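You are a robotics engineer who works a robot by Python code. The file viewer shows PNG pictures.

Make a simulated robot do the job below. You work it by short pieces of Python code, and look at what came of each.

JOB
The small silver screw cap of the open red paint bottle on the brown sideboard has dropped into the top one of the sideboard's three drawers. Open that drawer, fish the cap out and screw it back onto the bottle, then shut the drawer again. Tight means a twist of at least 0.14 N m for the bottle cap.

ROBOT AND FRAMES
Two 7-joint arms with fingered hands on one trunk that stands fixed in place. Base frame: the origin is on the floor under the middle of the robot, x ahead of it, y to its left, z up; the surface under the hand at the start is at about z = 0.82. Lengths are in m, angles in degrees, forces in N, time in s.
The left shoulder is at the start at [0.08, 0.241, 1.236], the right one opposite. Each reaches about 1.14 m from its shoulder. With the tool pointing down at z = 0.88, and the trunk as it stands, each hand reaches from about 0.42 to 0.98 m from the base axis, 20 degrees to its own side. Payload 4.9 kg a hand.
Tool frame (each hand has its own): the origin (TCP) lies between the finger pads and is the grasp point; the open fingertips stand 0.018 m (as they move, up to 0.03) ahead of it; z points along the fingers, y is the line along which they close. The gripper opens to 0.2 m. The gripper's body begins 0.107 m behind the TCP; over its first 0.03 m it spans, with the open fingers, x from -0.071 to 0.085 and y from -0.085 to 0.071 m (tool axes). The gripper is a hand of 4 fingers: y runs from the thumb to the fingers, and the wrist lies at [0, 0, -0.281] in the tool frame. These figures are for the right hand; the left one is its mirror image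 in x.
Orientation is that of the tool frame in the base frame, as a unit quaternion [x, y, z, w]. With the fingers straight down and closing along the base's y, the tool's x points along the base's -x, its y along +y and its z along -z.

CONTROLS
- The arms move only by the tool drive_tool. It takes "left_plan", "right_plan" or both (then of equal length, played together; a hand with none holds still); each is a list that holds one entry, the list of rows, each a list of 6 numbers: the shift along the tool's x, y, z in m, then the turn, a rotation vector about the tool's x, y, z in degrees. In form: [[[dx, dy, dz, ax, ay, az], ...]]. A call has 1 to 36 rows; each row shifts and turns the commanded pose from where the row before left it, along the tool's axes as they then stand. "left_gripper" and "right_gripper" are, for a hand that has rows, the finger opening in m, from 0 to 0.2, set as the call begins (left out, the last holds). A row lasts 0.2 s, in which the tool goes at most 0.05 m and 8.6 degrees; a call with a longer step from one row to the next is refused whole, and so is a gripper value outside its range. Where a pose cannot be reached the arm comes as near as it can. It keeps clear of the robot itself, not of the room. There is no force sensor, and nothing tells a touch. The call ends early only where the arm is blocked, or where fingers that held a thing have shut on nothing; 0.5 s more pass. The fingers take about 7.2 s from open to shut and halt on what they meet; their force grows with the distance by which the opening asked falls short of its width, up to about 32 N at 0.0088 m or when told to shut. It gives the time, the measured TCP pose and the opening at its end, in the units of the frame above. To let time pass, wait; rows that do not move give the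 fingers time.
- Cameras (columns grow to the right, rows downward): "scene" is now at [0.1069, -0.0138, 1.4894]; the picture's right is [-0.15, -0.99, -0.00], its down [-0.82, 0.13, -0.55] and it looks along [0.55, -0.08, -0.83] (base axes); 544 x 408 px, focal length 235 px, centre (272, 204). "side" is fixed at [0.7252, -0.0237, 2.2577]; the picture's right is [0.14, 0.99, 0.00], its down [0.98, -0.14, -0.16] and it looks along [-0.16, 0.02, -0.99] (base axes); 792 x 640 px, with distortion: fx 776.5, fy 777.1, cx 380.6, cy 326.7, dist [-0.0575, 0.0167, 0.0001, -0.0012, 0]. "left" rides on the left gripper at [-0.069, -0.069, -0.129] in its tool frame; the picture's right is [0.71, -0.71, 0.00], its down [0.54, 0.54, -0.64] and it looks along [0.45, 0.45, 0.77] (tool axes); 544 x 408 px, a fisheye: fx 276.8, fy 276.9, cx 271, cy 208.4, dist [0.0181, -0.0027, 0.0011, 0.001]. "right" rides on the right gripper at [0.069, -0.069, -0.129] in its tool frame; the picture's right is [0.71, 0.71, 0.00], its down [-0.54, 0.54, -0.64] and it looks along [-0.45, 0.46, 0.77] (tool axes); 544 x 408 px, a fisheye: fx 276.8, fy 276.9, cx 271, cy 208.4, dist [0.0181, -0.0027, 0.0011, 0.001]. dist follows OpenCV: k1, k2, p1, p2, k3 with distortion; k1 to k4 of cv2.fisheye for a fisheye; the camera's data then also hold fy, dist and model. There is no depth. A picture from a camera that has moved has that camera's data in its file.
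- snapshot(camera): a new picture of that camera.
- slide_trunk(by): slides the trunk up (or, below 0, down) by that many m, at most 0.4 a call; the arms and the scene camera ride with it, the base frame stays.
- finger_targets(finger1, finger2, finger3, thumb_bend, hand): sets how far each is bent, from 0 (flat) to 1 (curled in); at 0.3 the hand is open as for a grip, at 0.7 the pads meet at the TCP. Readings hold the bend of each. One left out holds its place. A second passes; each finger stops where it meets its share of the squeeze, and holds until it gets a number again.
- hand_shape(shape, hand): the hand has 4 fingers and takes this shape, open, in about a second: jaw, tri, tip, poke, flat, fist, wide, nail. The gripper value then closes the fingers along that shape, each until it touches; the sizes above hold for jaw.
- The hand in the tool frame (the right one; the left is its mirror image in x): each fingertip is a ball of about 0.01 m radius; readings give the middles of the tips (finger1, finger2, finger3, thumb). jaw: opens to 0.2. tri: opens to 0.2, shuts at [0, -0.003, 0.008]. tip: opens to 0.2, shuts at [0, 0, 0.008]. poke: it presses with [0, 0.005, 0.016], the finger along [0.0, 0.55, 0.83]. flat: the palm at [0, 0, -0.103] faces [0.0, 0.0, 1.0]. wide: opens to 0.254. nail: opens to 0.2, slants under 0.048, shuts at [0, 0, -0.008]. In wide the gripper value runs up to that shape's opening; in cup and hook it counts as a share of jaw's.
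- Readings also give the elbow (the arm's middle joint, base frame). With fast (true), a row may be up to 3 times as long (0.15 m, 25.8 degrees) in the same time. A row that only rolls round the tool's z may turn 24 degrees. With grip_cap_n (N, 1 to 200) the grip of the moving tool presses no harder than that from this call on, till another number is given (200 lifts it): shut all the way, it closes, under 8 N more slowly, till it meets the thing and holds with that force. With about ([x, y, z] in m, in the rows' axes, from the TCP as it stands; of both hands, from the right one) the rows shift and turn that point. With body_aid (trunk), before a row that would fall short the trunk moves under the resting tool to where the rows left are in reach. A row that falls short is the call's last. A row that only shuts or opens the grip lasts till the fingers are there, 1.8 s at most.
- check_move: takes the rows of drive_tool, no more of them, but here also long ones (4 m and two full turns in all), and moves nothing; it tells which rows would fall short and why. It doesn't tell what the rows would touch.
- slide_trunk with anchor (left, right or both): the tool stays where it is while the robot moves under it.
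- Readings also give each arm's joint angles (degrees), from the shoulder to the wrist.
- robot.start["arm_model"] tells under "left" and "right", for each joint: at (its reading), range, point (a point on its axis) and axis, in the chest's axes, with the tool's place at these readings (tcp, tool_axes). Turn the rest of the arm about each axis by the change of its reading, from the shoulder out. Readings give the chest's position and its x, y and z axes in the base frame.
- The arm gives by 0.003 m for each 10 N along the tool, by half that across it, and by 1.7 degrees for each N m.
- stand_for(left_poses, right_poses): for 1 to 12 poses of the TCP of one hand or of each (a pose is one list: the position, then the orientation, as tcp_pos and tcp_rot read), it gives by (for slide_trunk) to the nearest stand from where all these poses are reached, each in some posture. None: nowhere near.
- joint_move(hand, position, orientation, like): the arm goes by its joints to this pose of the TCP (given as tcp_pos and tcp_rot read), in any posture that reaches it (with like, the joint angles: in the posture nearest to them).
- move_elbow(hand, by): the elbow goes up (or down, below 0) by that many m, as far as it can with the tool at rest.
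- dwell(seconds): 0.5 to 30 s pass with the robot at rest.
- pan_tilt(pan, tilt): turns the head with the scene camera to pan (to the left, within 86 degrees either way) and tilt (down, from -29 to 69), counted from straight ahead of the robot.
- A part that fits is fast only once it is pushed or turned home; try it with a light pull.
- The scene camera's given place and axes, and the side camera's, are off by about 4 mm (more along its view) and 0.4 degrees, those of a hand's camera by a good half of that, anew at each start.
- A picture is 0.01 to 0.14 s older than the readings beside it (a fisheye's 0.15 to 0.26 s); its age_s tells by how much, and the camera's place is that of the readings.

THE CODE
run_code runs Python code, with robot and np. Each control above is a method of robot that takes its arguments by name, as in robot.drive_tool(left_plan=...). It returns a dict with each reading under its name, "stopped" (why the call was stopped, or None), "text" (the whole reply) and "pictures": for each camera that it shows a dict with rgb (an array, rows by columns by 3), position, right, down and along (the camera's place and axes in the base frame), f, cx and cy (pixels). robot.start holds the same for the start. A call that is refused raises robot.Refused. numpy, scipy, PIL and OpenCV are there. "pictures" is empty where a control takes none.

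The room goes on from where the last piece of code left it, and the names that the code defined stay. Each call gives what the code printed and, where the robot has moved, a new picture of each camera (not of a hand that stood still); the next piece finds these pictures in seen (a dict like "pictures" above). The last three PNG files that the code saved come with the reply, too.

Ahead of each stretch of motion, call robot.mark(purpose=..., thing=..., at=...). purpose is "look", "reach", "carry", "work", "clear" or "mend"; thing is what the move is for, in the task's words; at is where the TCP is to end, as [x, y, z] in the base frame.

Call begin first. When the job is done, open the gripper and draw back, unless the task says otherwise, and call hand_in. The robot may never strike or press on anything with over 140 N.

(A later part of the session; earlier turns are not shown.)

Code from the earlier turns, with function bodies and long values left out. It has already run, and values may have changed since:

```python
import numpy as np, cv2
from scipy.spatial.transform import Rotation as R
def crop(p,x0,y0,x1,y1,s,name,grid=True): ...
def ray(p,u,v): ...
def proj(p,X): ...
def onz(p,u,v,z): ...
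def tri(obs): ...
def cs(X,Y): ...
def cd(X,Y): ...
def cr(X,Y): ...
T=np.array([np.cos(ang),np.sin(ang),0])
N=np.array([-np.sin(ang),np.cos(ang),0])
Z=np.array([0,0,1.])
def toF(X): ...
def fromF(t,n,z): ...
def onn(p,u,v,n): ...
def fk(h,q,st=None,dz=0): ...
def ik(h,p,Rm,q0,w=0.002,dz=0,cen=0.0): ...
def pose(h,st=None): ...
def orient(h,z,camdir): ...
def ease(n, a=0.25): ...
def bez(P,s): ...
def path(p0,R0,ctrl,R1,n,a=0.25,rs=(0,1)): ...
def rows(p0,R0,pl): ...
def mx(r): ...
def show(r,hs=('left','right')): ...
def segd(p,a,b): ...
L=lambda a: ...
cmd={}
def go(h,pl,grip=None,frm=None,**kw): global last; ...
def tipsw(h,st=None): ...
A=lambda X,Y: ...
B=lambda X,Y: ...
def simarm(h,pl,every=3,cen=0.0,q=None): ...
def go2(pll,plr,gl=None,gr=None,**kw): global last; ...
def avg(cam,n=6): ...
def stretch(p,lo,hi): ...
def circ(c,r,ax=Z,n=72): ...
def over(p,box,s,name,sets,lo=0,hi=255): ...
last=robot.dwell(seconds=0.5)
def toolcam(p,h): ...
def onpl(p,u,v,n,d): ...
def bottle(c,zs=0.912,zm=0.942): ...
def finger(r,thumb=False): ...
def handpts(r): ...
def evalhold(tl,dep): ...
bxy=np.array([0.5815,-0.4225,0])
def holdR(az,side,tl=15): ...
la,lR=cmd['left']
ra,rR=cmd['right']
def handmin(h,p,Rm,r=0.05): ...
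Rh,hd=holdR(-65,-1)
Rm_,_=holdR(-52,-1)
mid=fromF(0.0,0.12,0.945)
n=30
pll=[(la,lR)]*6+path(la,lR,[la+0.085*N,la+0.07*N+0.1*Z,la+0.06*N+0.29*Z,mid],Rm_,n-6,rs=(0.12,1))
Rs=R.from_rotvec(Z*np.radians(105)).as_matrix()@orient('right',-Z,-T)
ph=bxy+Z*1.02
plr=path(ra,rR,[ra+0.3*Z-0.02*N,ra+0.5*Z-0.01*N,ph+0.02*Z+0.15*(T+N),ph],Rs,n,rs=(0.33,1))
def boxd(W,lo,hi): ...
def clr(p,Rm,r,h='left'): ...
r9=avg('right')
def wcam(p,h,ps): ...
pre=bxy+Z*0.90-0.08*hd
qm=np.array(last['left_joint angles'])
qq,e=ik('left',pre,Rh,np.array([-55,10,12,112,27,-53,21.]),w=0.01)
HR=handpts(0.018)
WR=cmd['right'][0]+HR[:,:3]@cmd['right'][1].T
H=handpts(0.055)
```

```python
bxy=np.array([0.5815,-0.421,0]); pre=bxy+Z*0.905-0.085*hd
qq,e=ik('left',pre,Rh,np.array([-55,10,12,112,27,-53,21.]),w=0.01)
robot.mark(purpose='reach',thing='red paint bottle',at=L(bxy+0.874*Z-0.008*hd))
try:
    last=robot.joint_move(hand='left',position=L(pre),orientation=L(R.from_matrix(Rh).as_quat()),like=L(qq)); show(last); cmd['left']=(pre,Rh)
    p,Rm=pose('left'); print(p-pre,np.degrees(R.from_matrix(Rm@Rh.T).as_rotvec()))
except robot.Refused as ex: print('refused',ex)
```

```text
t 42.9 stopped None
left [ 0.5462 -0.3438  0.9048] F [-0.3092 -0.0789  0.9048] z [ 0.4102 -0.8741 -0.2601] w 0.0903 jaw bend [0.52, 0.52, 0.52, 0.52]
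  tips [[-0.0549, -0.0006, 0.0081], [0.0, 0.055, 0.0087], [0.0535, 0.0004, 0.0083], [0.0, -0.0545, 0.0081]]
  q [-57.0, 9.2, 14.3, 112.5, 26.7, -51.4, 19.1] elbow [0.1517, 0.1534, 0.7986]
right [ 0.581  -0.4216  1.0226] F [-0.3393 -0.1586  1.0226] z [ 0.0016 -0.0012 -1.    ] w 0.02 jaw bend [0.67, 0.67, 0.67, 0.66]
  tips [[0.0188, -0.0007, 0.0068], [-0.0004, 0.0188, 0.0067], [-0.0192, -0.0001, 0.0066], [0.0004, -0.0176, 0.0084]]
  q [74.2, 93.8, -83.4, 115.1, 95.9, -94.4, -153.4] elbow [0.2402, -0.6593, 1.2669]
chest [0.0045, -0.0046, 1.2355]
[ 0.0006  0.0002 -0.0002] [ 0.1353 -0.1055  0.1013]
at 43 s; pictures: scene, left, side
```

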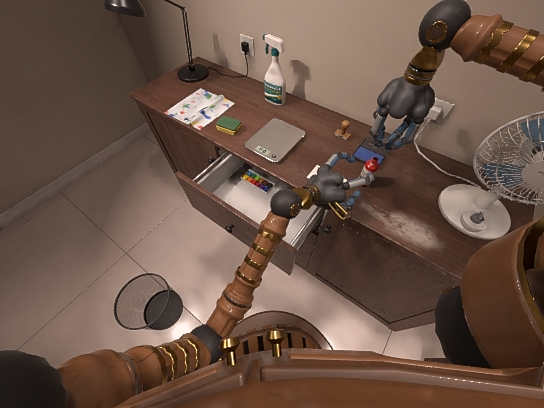

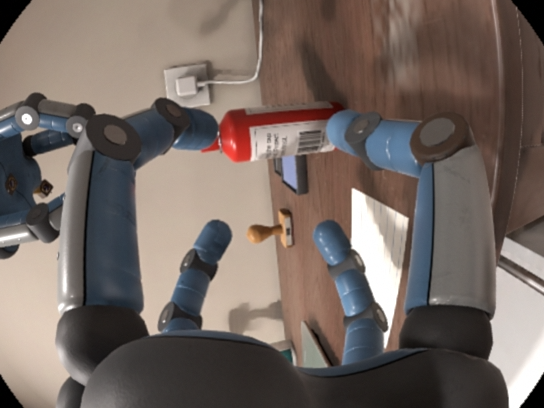

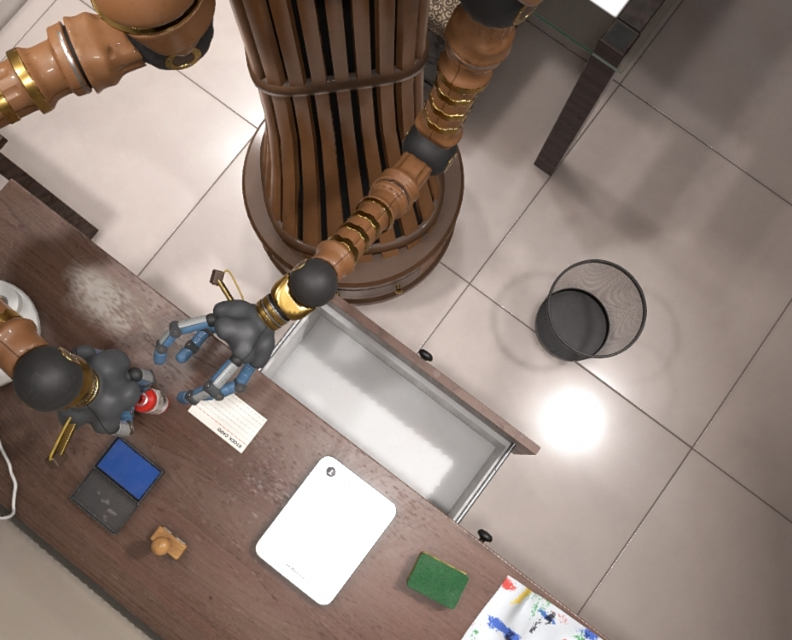

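```python
l10=avg('left'); r10=avg('right'); st10=last
over(l10,(190,85,370,185),7,'a.png',bottle(bxy,zm=0.94))
over(r10,(0,60,330,330),4,'b.png',bottle(bxy,zm=0.94)[:1]+[np.vstack([circ(t,0.001,n=6) for t in tipsw('left')])])
print(proj(r10,tipsw('left'))); print(proj(l10,tipsw('left')))
crop(l10,340,175,420,330,6,'c.png')
print(tri([(l10,352,188),(r9,222,102),cd(351,362)]))
print(tri([(l10,352,188),cd(351,362)]))
```

```text
[[263.0781 206.0162]
 [192.6489 168.5823]
 [200.1815 148.0275]
 [254.7303 177.9205]]
[[199.21   127.9324]
 [215.2748 230.5362]
 [322.9861 230.2145]
 [340.3851 129.075 ]]
(array([ 0.6034, -0.3664,  0.8182]), [0.001, 0.0013, 0.0018])
(array([ 0.604 , -0.3674,  0.817 ]), [0.0011, 0.0011])
at 43 s; pictures: a.png, b.png, c.png
```

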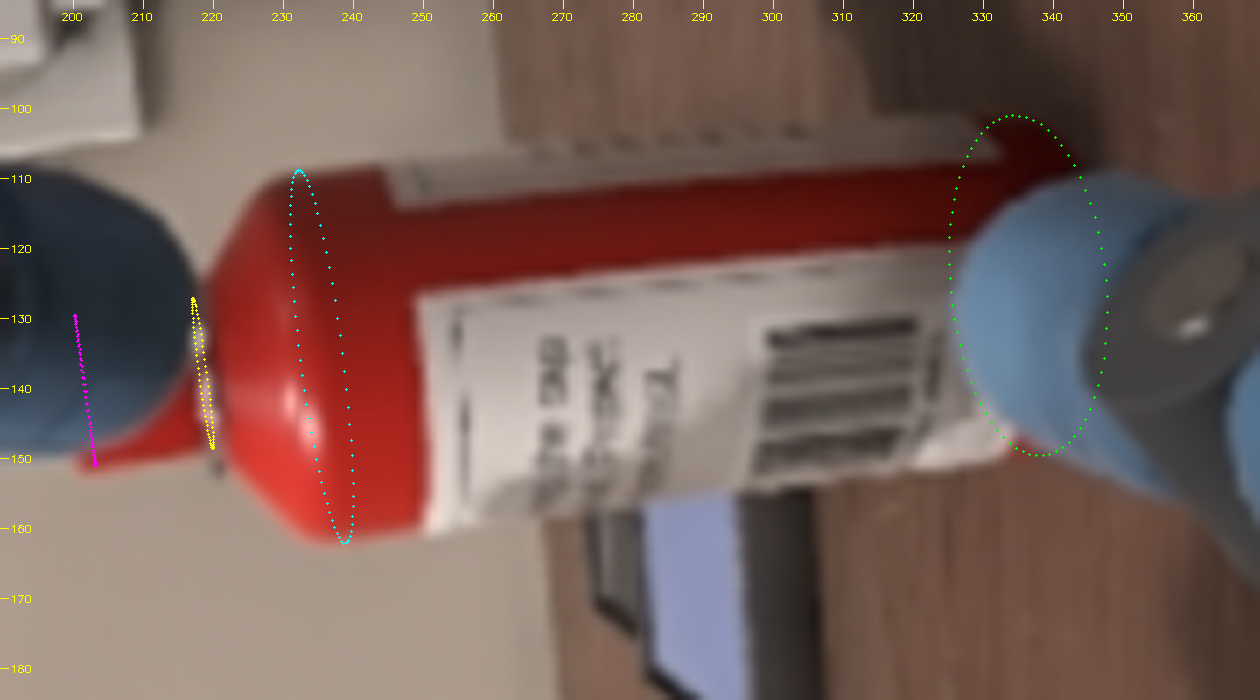

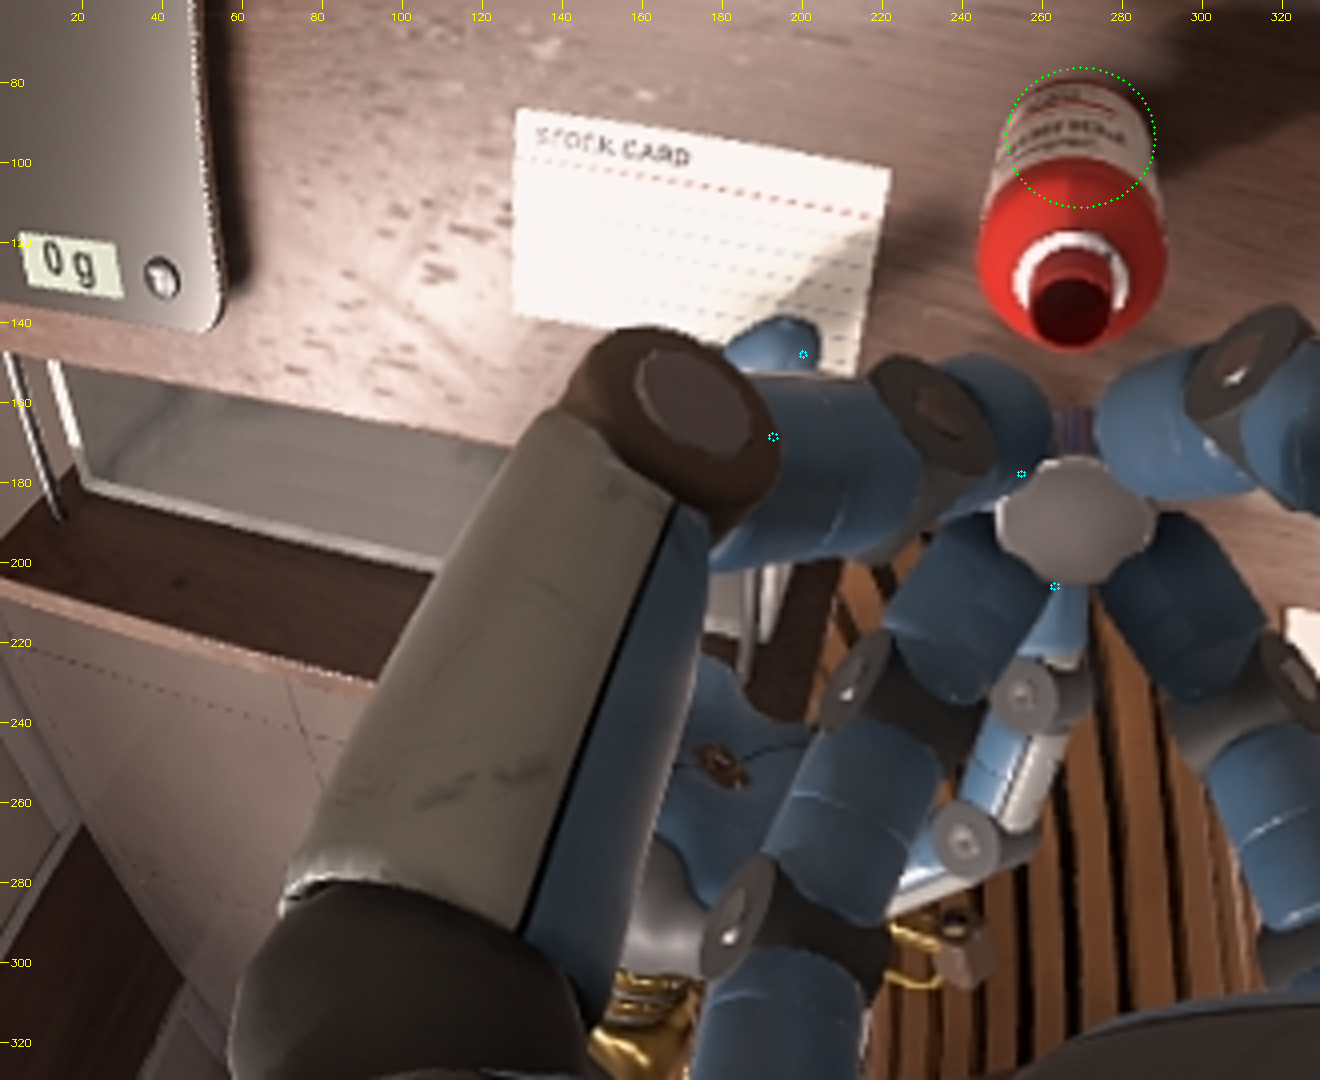

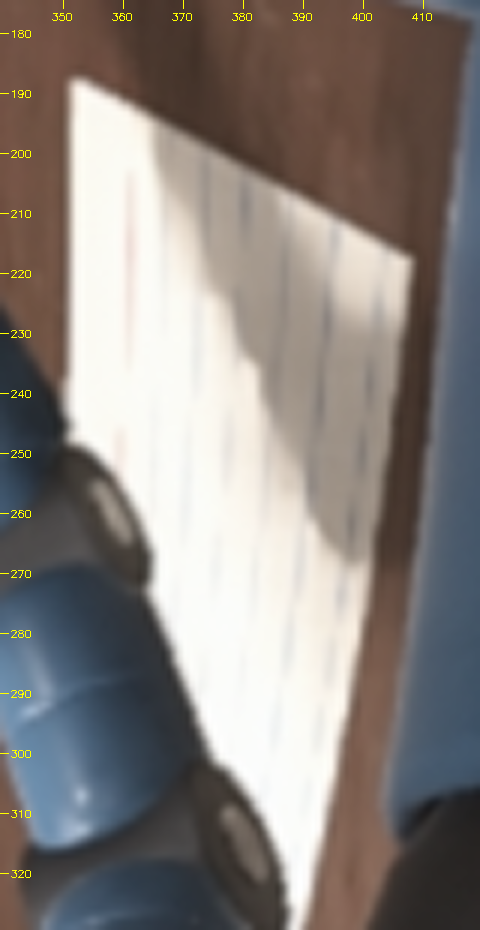

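```python
ph1=bxy+0.883*Z-0.008*hd; ph2=bxy+0.874*Z-0.008*hd
robot.mark(purpose='reach',thing='red paint bottle',at=L(ph2))
go('left',path(*cmd['left'],[ph1],Rh,8,a=0.35))
go('left',[(ph1*0.5+ph2*0.5,Rh)]+[(ph2,Rh)]*6,0.0,grip_cap_n=12)
l11=avg('left'); r11=avg('right'); st11=last
over(l11,(120,100,400,270),4,'a.png',bottle(bxy,zm=0.941))
over(r11,(200,50,340,170),8,'b.png',bottle(onz(r9,268.3,136.5,0.940),zm=0.94))
```

```text
t 45.0 stopped None
left [ 0.579  -0.4149  0.882 ] F [-0.336  -0.1524  0.882 ] z [ 0.4102 -0.8741 -0.2601] w 0.0903 jaw bend [0.52, 0.52, 0.52, 0.52]
  tips [[-0.0549, -0.0006, 0.0081], [0.0, 0.055, 0.0087], [0.0535, 0.0004, 0.0083], [0.0, -0.0545, 0.0081]]
  q [-57.2, 16.8, 12.6, 99.0, 26.0, -45.4, 16.9] elbow [0.1779, 0.105, 0.8154]
chest [0.0047, -0.0049, 1.2355]
  err [ 0.0009 -0.0012 -0.001 ] [ 0.1353 -0.1055  0.1013]
t 46.8 stopped None
left [ 0.5786 -0.4122  0.8723] F [-0.3344 -0.1502  0.8723] z [ 0.4102 -0.8741 -0.2601] w 0.0632 jaw bend [0.59, 0.6, 0.59, 0.57]
  tips [[-0.0372, -0.0023, 0.0067], [0.0021, 0.0368, 0.0069], [0.0383, 0.0016, 0.0066], [0.0005, -0.0404, 0.0073]]
  q [-57.0, 16.4, 12.5, 98.2, 26.6, -44.4, 16.2] elbow [0.1774, 0.108, 0.8173]
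chest [0.0046, -0.0049, 1.2356]
  err [ 0.0005  0.0015 -0.0017] [ 0.1353 -0.1055  0.1013]
at 47 s; pictures: scene, left, side, a.png, b.png
```

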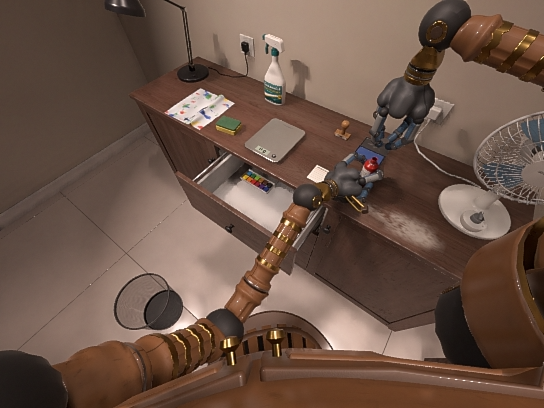

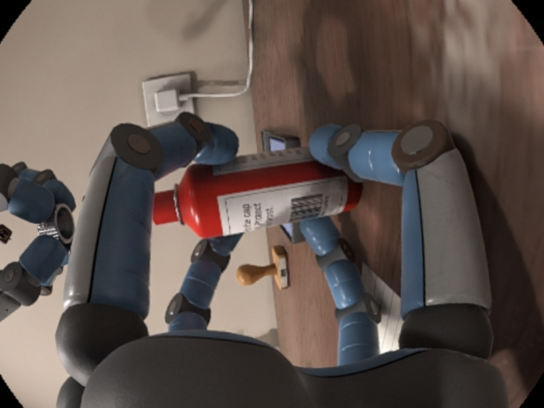

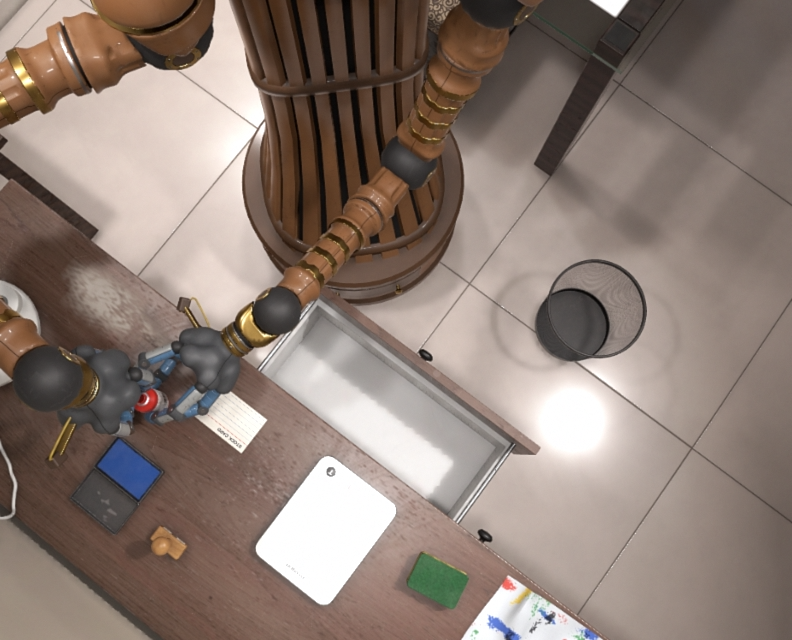

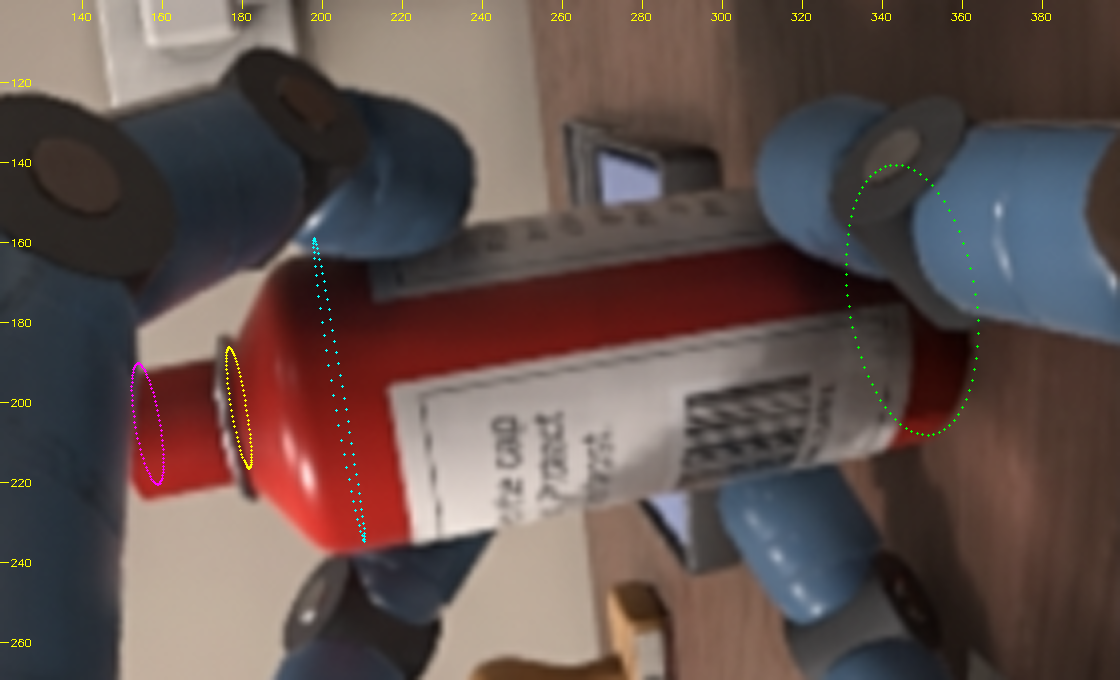

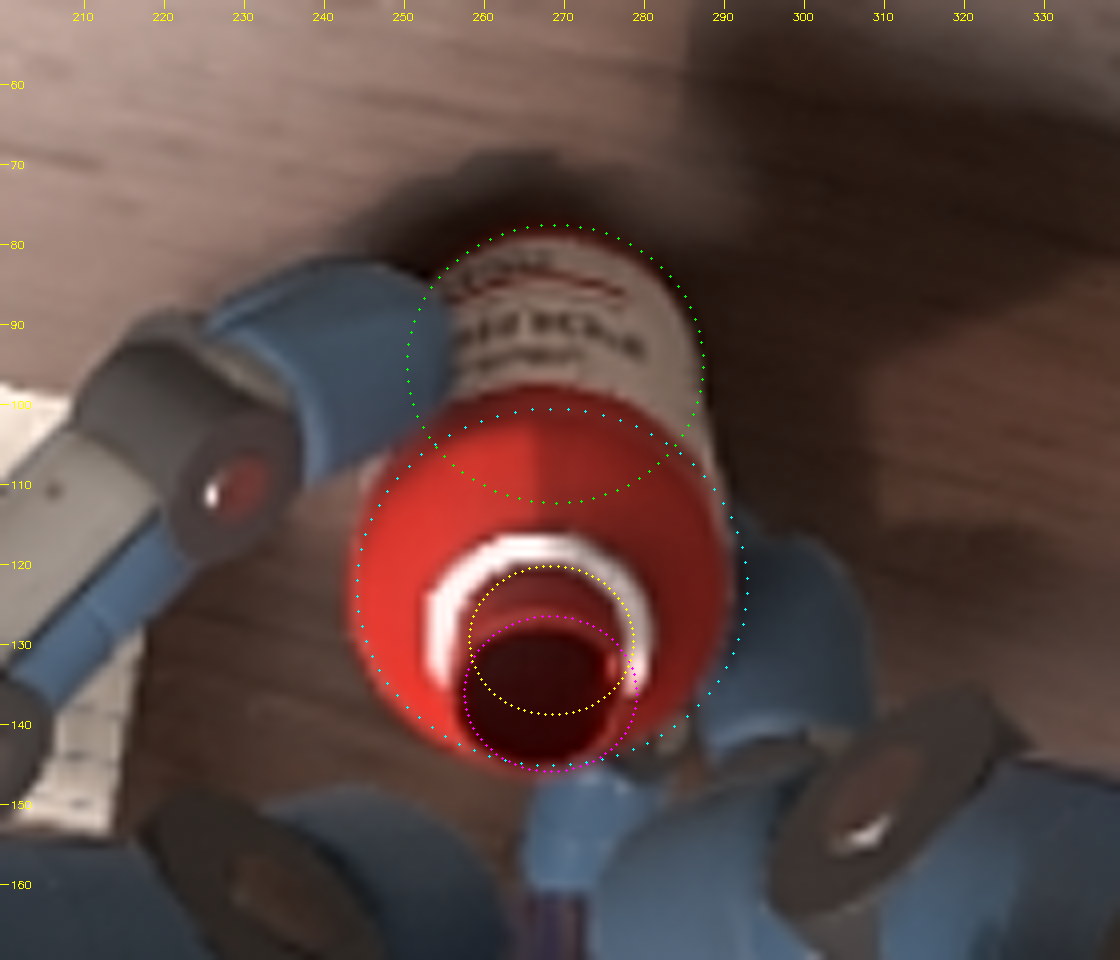

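```python
rc=wcam(r11,'right',cmd['right']); a,Rm=cmd['right']
capb=a+Rm@np.array([-0.0007,-0.0012,0.018]); capt=a+Rm@np.array([-0.0007,-0.0012,0.003])
print('cap bottom (cmd frame)',capb)
for z in (0.938,0.94,0.942): print(z,onz(rc,267.0,136.3,z),onz(rc,266.8,129.0,z-0.0135))
print(tri([(rc,266.8,129),(l11,177.5,203.7)]))
over(l11,(20,175,100,270),10,'a.png',[circ(capb,0.012),circ(capt,0.012)])
m=onz(rc,267.0,136.3,0.94)
over(l11,(135,165,215,245),10,'b.png',[circ(m,0.0095),circ(m-0.0135*Z,0.012)])
over(rc,(240,105,295,160),16,'c.png',[circ(m,0.0095),circ(m-0.0135*Z,0.012),circ(m,0.0075)])
print(proj(l11,tipsw('right')))
```

```text
cap bottom (cmd frame) [ 0.5825 -0.4215  1.002 ]
0.938 [ 0.5825 -0.4192  0.938 ] [ 0.5833 -0.4193  0.9245]
0.94 [ 0.5833 -0.4197  0.94  ] [ 0.5841 -0.4198  0.9265]
0.942 [ 0.5841 -0.4202  0.942 ] [ 0.5848 -0.4203  0.9285]
(array([ 0.5846, -0.4207,  0.9286]), [0.0005, 0.0005])
[[ 57.6471 203.3243]
 [ 35.6473 205.577 ]
 [ 44.3816 249.6725]
 [ 65.7068 239.2909]]
at 47 s; pictures: a.png, b.png, c.png
```

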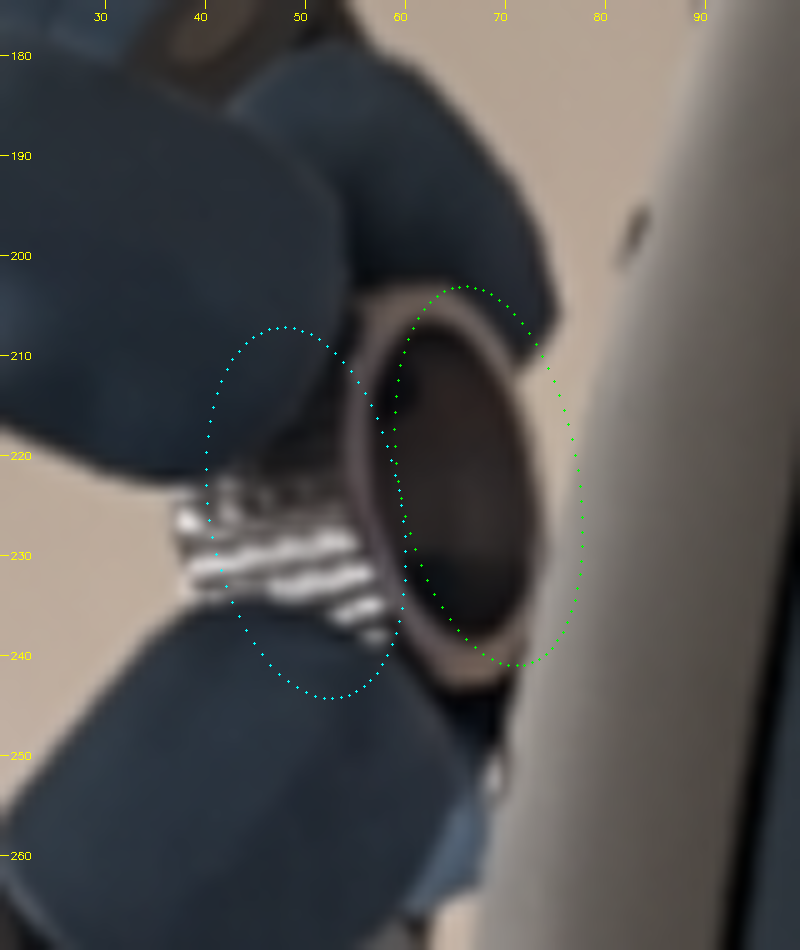

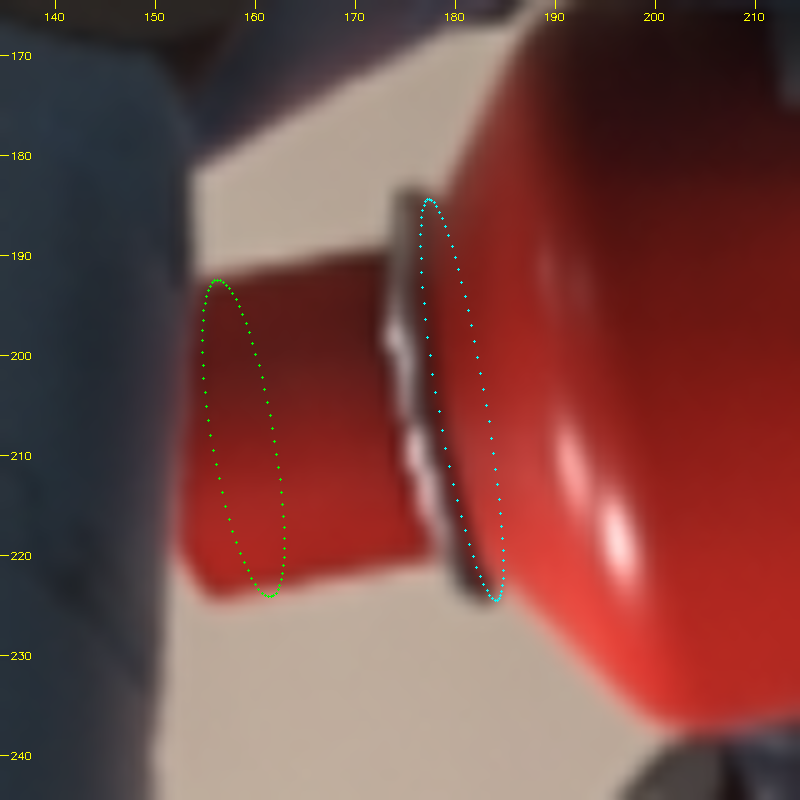

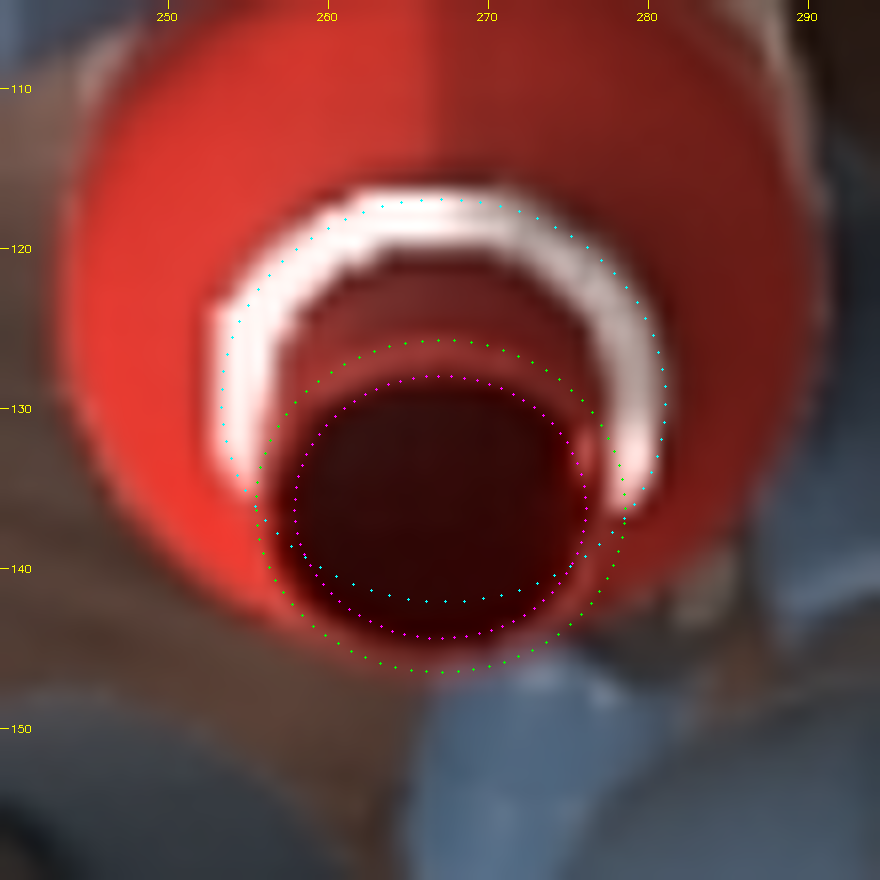

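```python
off=np.array([0.0010,0.0017,0]); pc=ph+off; pc[2]=1.02-0.062+0.003
robot.mark(purpose='carry',thing='silver screw cap',at=L([pc[0],pc[1],0.949]))
go('right',path(*cmd['right'],[pc],Rs,8,a=0.4))
r12=avg('right'); l12=avg('left'); st12=last
rc=wcam(r12,'right',cmd['right']); a,Rm=cmd['right']; capb=a+Rm@np.array([-0.0007,-0.0012,0.018])
over(rc,(220,105,320,210),9,'a.png',[circ(m,0.0095),circ(m-0.0135*Z,0.012),circ(m-0.037*Z,0.0225),circ(capb,0.012)])
over(wcam(r11,'right',(ph,Rs)),(220,70,320,175),9,'b.png',[circ(m,0.0095),circ(m-0.0135*Z,0.012),circ(m-0.037*Z,0.0225)])
c12=avg('scene'); crop(c12,335,115,415,200,11,'c.png')
```

```text
t 48.8 stopped None
right [ 0.5816 -0.4207  0.9627] F [-0.3382 -0.1584  0.9627] z [ 0.0016 -0.0012 -1.    ] w 0.0201 jaw bend [0.67, 0.67, 0.67, 0.66]
  tips [[0.0186, 0.0002, 0.0079], [-0.0004, 0.0188, 0.0067], [-0.0192, -0.0001, 0.0066], [-0.0009, -0.0179, 0.007]]
  q [74.2, 90.3, -88.3, 115.8, 90.7, -91.4, -153.1] elbow [0.2403, -0.6593, 1.2379]
chest [0.0037, -0.0028, 1.2327]
  err [-0.0009  0.0001  0.0017] [-0.0699 -0.0908 -0.0071]
at 49 s; pictures: scene, right, side, a.png, b.png, c.png
```

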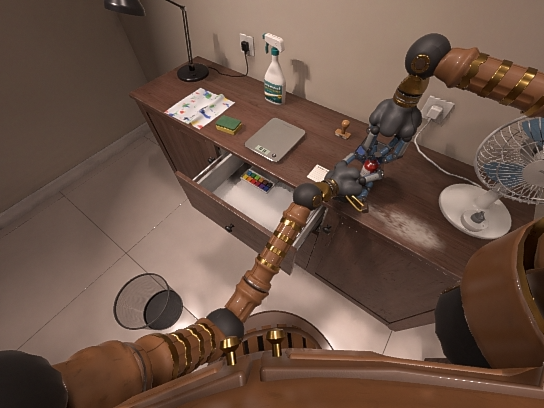

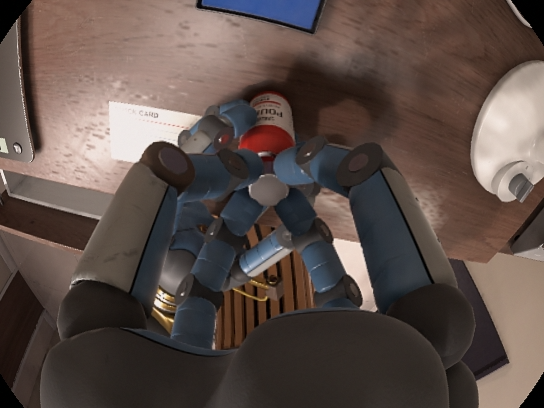

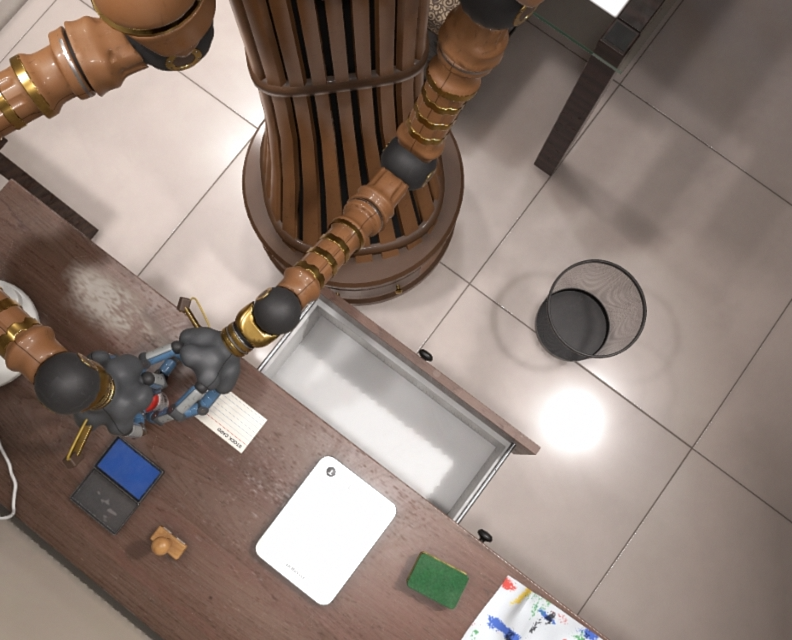

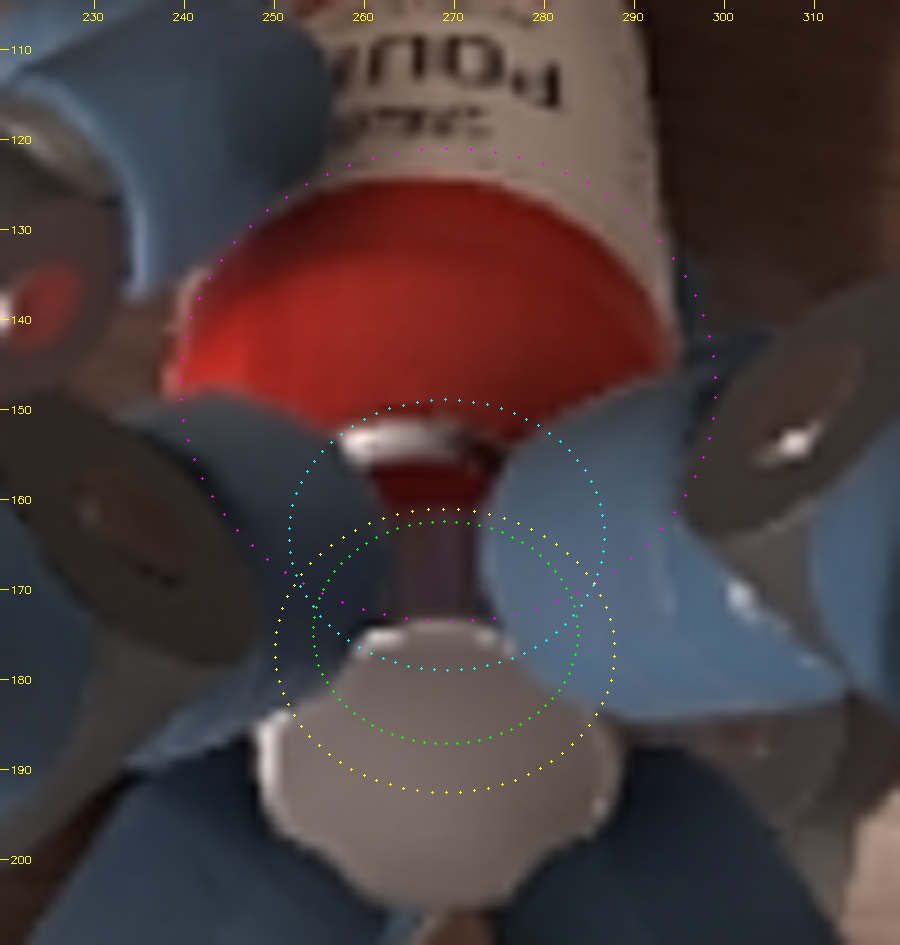

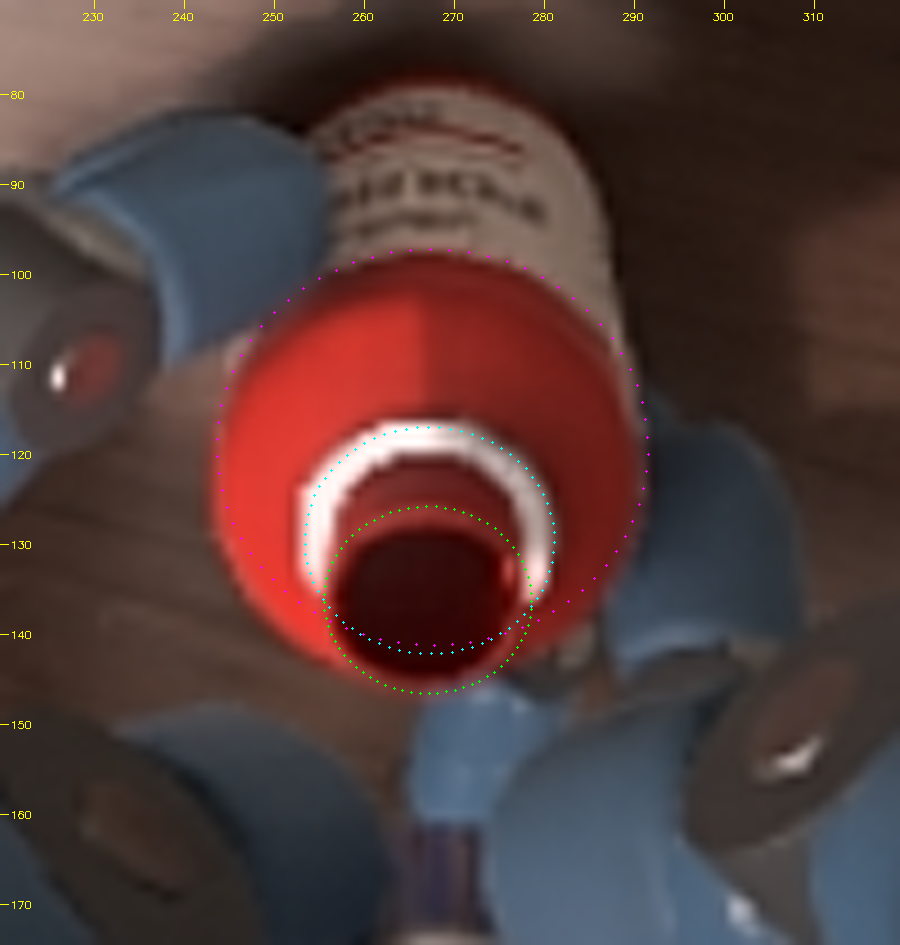

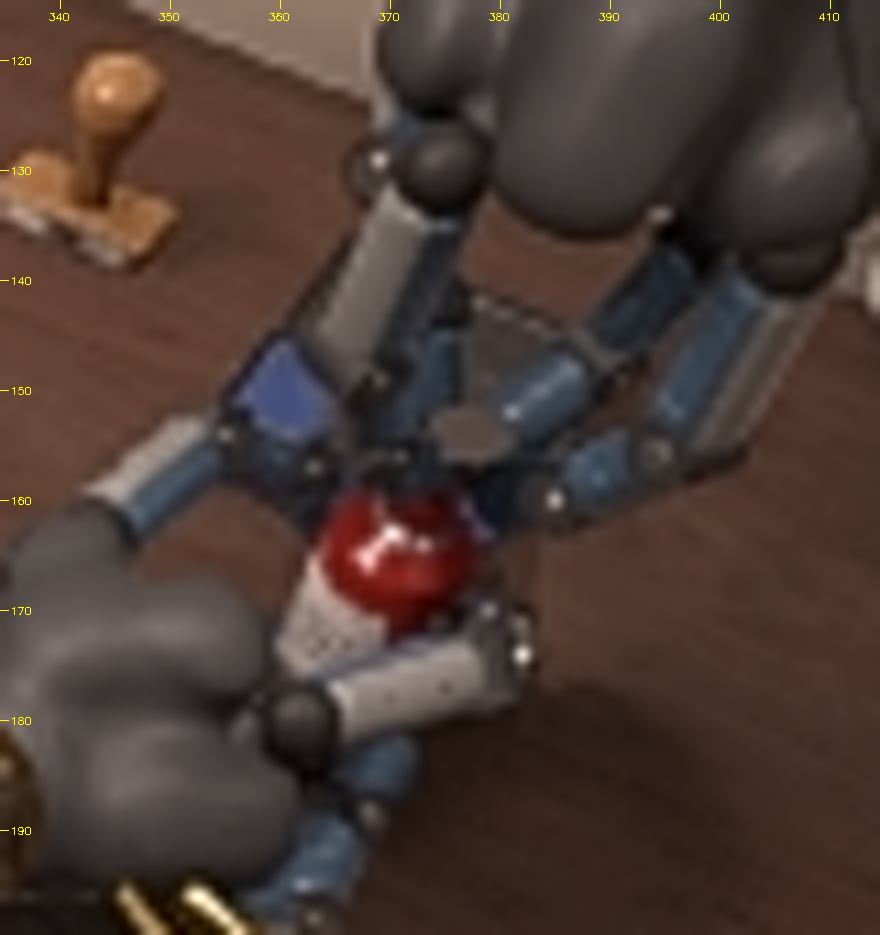

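```python
lc=wcam(l12,'left',cmd['left'])
S_=[circ(m,0.0095),circ(m-0.0135*Z,0.012),circ(m-0.037*Z,0.0225),circ(m-0.12*Z,0.0225)]
over(wcam(l11,'left',cmd['left']),(80,60,400,300),4,'a.png',S_); over(lc,(80,60,400,300),4,'b.png',S_+[circ(capb,0.012)])
over(rc,(220,80,320,170),9,'c.png',S_)
show(last,('left',))
```

```text
t 48.8 stopped None
left [ 0.5786 -0.4119  0.8724] F [-0.3342 -0.15    0.8724] z [ 0.4099 -0.8733 -0.2633] w 0.0612 jaw bend [0.59, 0.6, 0.6, 0.57]
  tips [[-0.0372, -0.0023, 0.0067], [0.0016, 0.0352, 0.0076], [0.0371, 0.0013, 0.007], [0.0004, -0.0395, 0.0076]]
  q [-57.0, 16.5, 12.5, 98.5, 26.4, -44.8, 16.4] elbow [0.1772, 0.106, 0.8157]
chest [0.0037, -0.0028, 1.2327]
at 49 s; pictures: a.png, b.png, c.png
```

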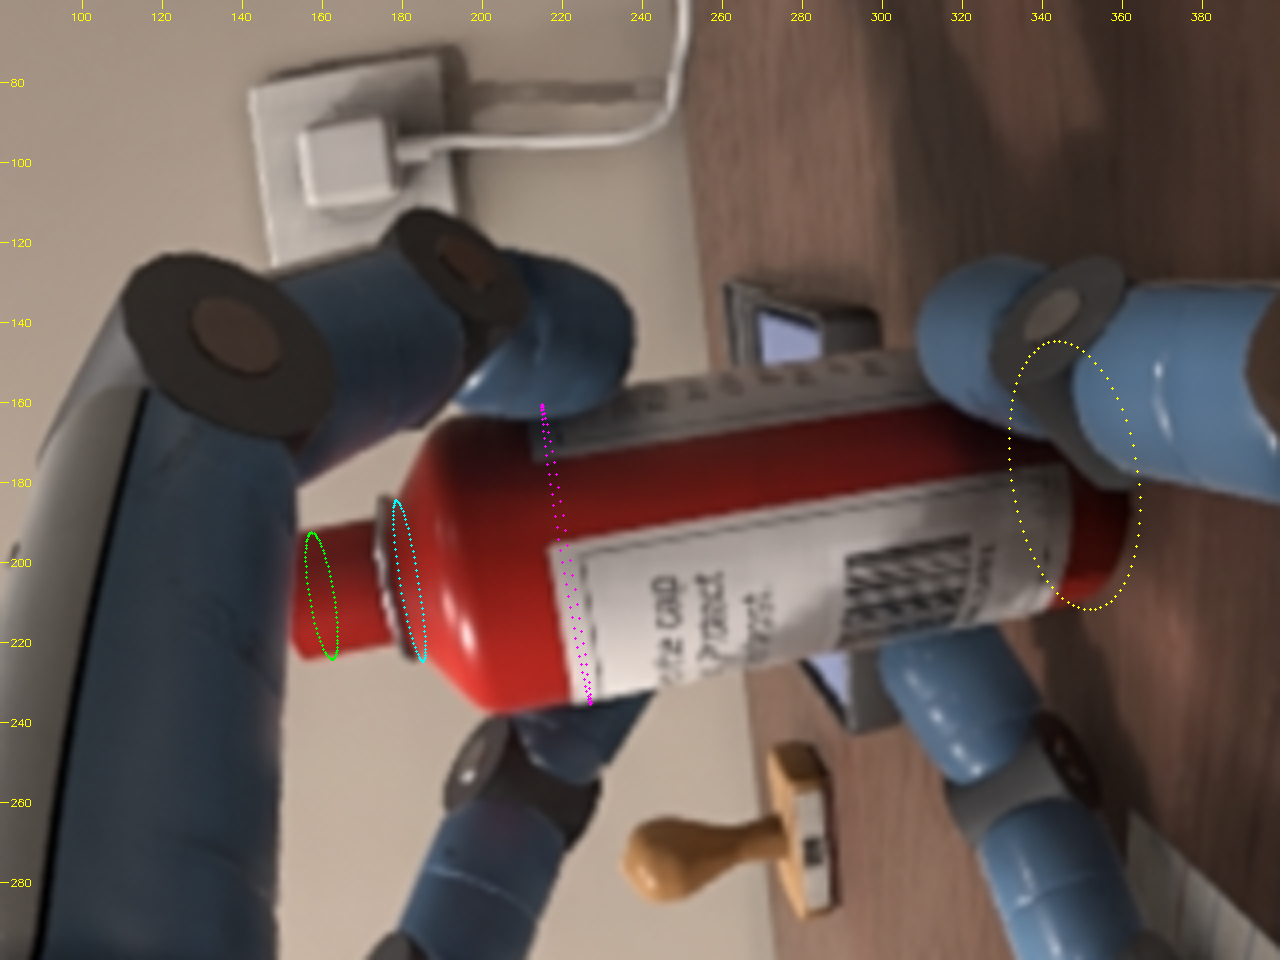

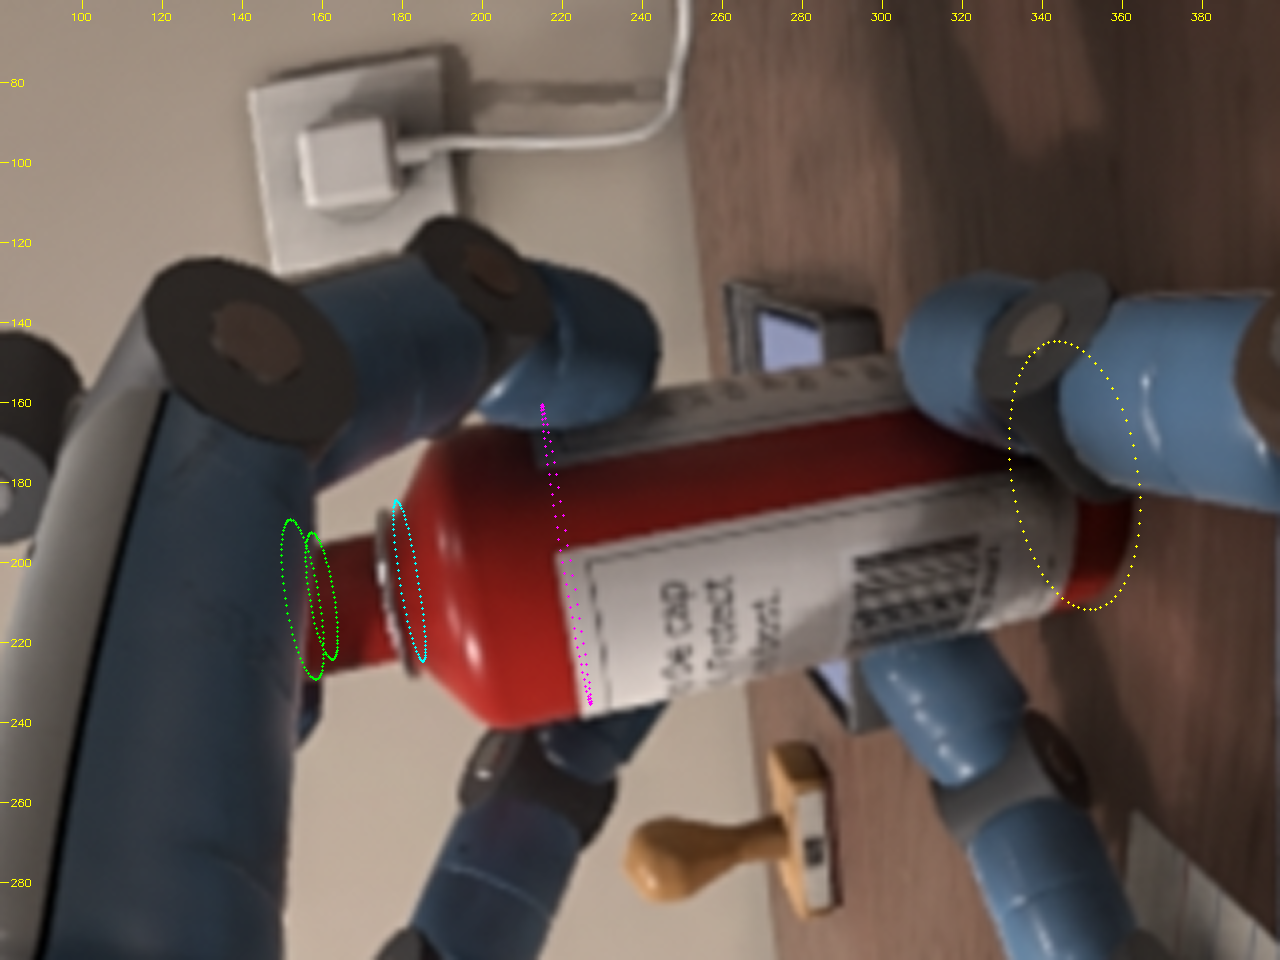

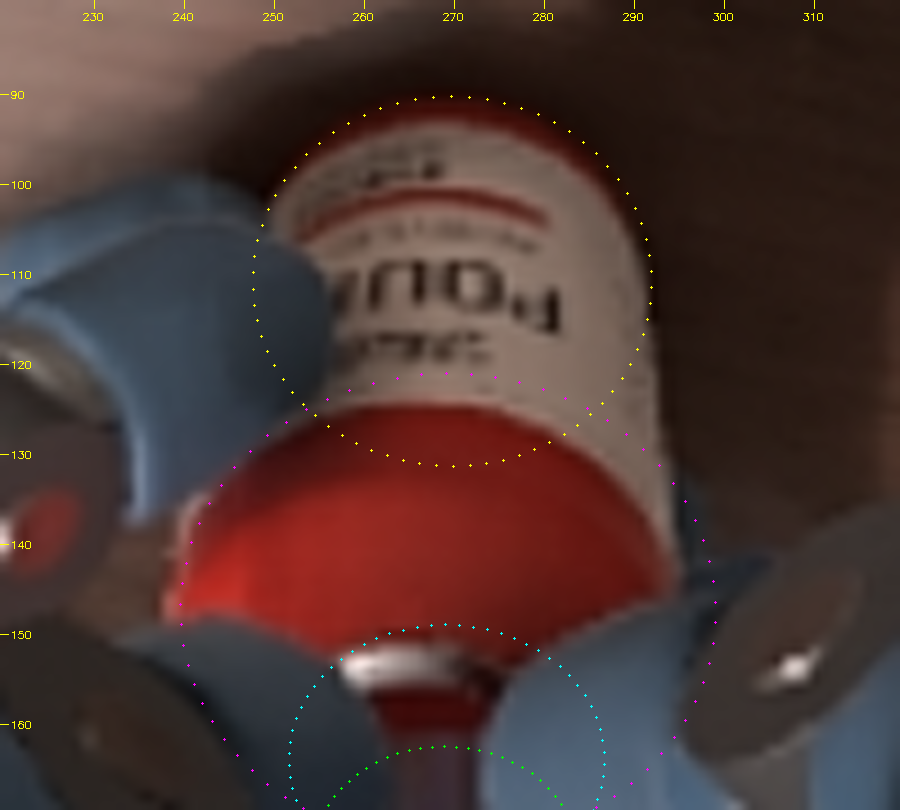

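```python
last=robot.dwell(seconds=0.5); show(last)
r13=avg('right'); l13=avg('left')
def shift(p,q,box):
    x0,y0,x1,y1=box; g=lambda p:np.ascontiguousarray(p['rgb'].astype(np.float32).mean(2))
    W=np.array([[1,0,x0],[0,1,y0]],np.float32)
    try: cc,W=cv2.findTransformECC(g(p)[y0:y1,x0:x1].copy(),g(q),W,cv2.MOTION_TRANSLATION,(3,200,1e-6),None,3)
    except Exception as e: return None
    return (W[:,2]-[x0,y0]).round(2),round(cc,3)
for nm,bx in dict(neck=(168,195,195,230),text=(215,188,275,232),bar=(285,180,340,212),plug=(150,80,190,110)).items(): print(nm,shift(l11,l12,bx),shift(l12,l13,bx))
print('right',shift(r12,r13,(258,100,296,140)))
rc=wcam(r13,'right',cmd['right'])
d=onz(rc,266.2,151.8,0.9265)-onz(rc,269.0,148.5,0.9265); d2=onz(rc,266.3,124.4,0.903)-onz(rc,269.0,121.2,0.903); print(d,d2)
ax=np.r_[d[:2]/0.1065,1]; ax/=np.linalg.norm(ax); b_=m-0.12*Z; m2=b_+0.12*ax
S2=[circ(m2,0.0095,ax),circ(m2-0.0135*ax,0.012,ax),circ(m2-0.037*ax,0.0225,ax),circ(b_,0.0225,ax)]
over(rc,(220,80,320,170),9,'a.png',S2); over(wcam(l13,'left',cmd['left']),(140,130,380,260),5,'b.png',S2)
```

```text
t 49.3 stopped None
left [ 0.5786 -0.4119  0.8724] F [-0.3342 -0.15    0.8724] z [ 0.4075 -0.8745 -0.2629] w 0.0612 jaw bend [0.59, 0.6, 0.59, 0.57]
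  tips [[-0.0363, -0.0013, 0.0077], [0.0016, 0.0352, 0.0076], [0.0371, 0.0013, 0.007], [0.0004, -0.0395, 0.0076]]
  q [-57.0, 16.5, 12.5, 98.5, 26.4, -44.8, 16.4] elbow [0.1772, 0.106, 0.8157]
right [ 0.5816 -0.4206  0.9627] F [-0.3382 -0.1583  0.9627] z [ 0.0016 -0.0012 -1.    ] w 0.0201 jaw bend [0.67, 0.67, 0.67, 0.66]
  tips [[0.0186, 0.0002, 0.0079], [-0.0004, 0.0188, 0.0067], [-0.0192, -0.0001, 0.0066], [-0.0009, -0.0179, 0.007]]
  q [74.2, 90.3, -88.3, 115.8, 90.7, -91.4, -153.1] elbow [0.2403, -0.6593, 1.2379]
chest [0.0037, -0.0028, 1.2327]
neck (array([0.96, 4.17]), 0.95) (array([0.06, 0.32]), 0.987)
text (array([2.05, 1.7 ]), 0.988) (array([-0.09,  0.19]), 0.999)
bar (array([1.46, 0.47]), 0.956) (array([-0.18, -0.01]), 0.998)
plug (array([0.01, 0.13]), 0.996) (array([-0.05,  0.07]), 0.999)
right (array([-1.03,  0.41]), 0.993)
[-0.0012  0.0029  0.    ] [-0.0012  0.0029  0.    ]
at 49 s; pictures: scene, side, a.png, b.png
```

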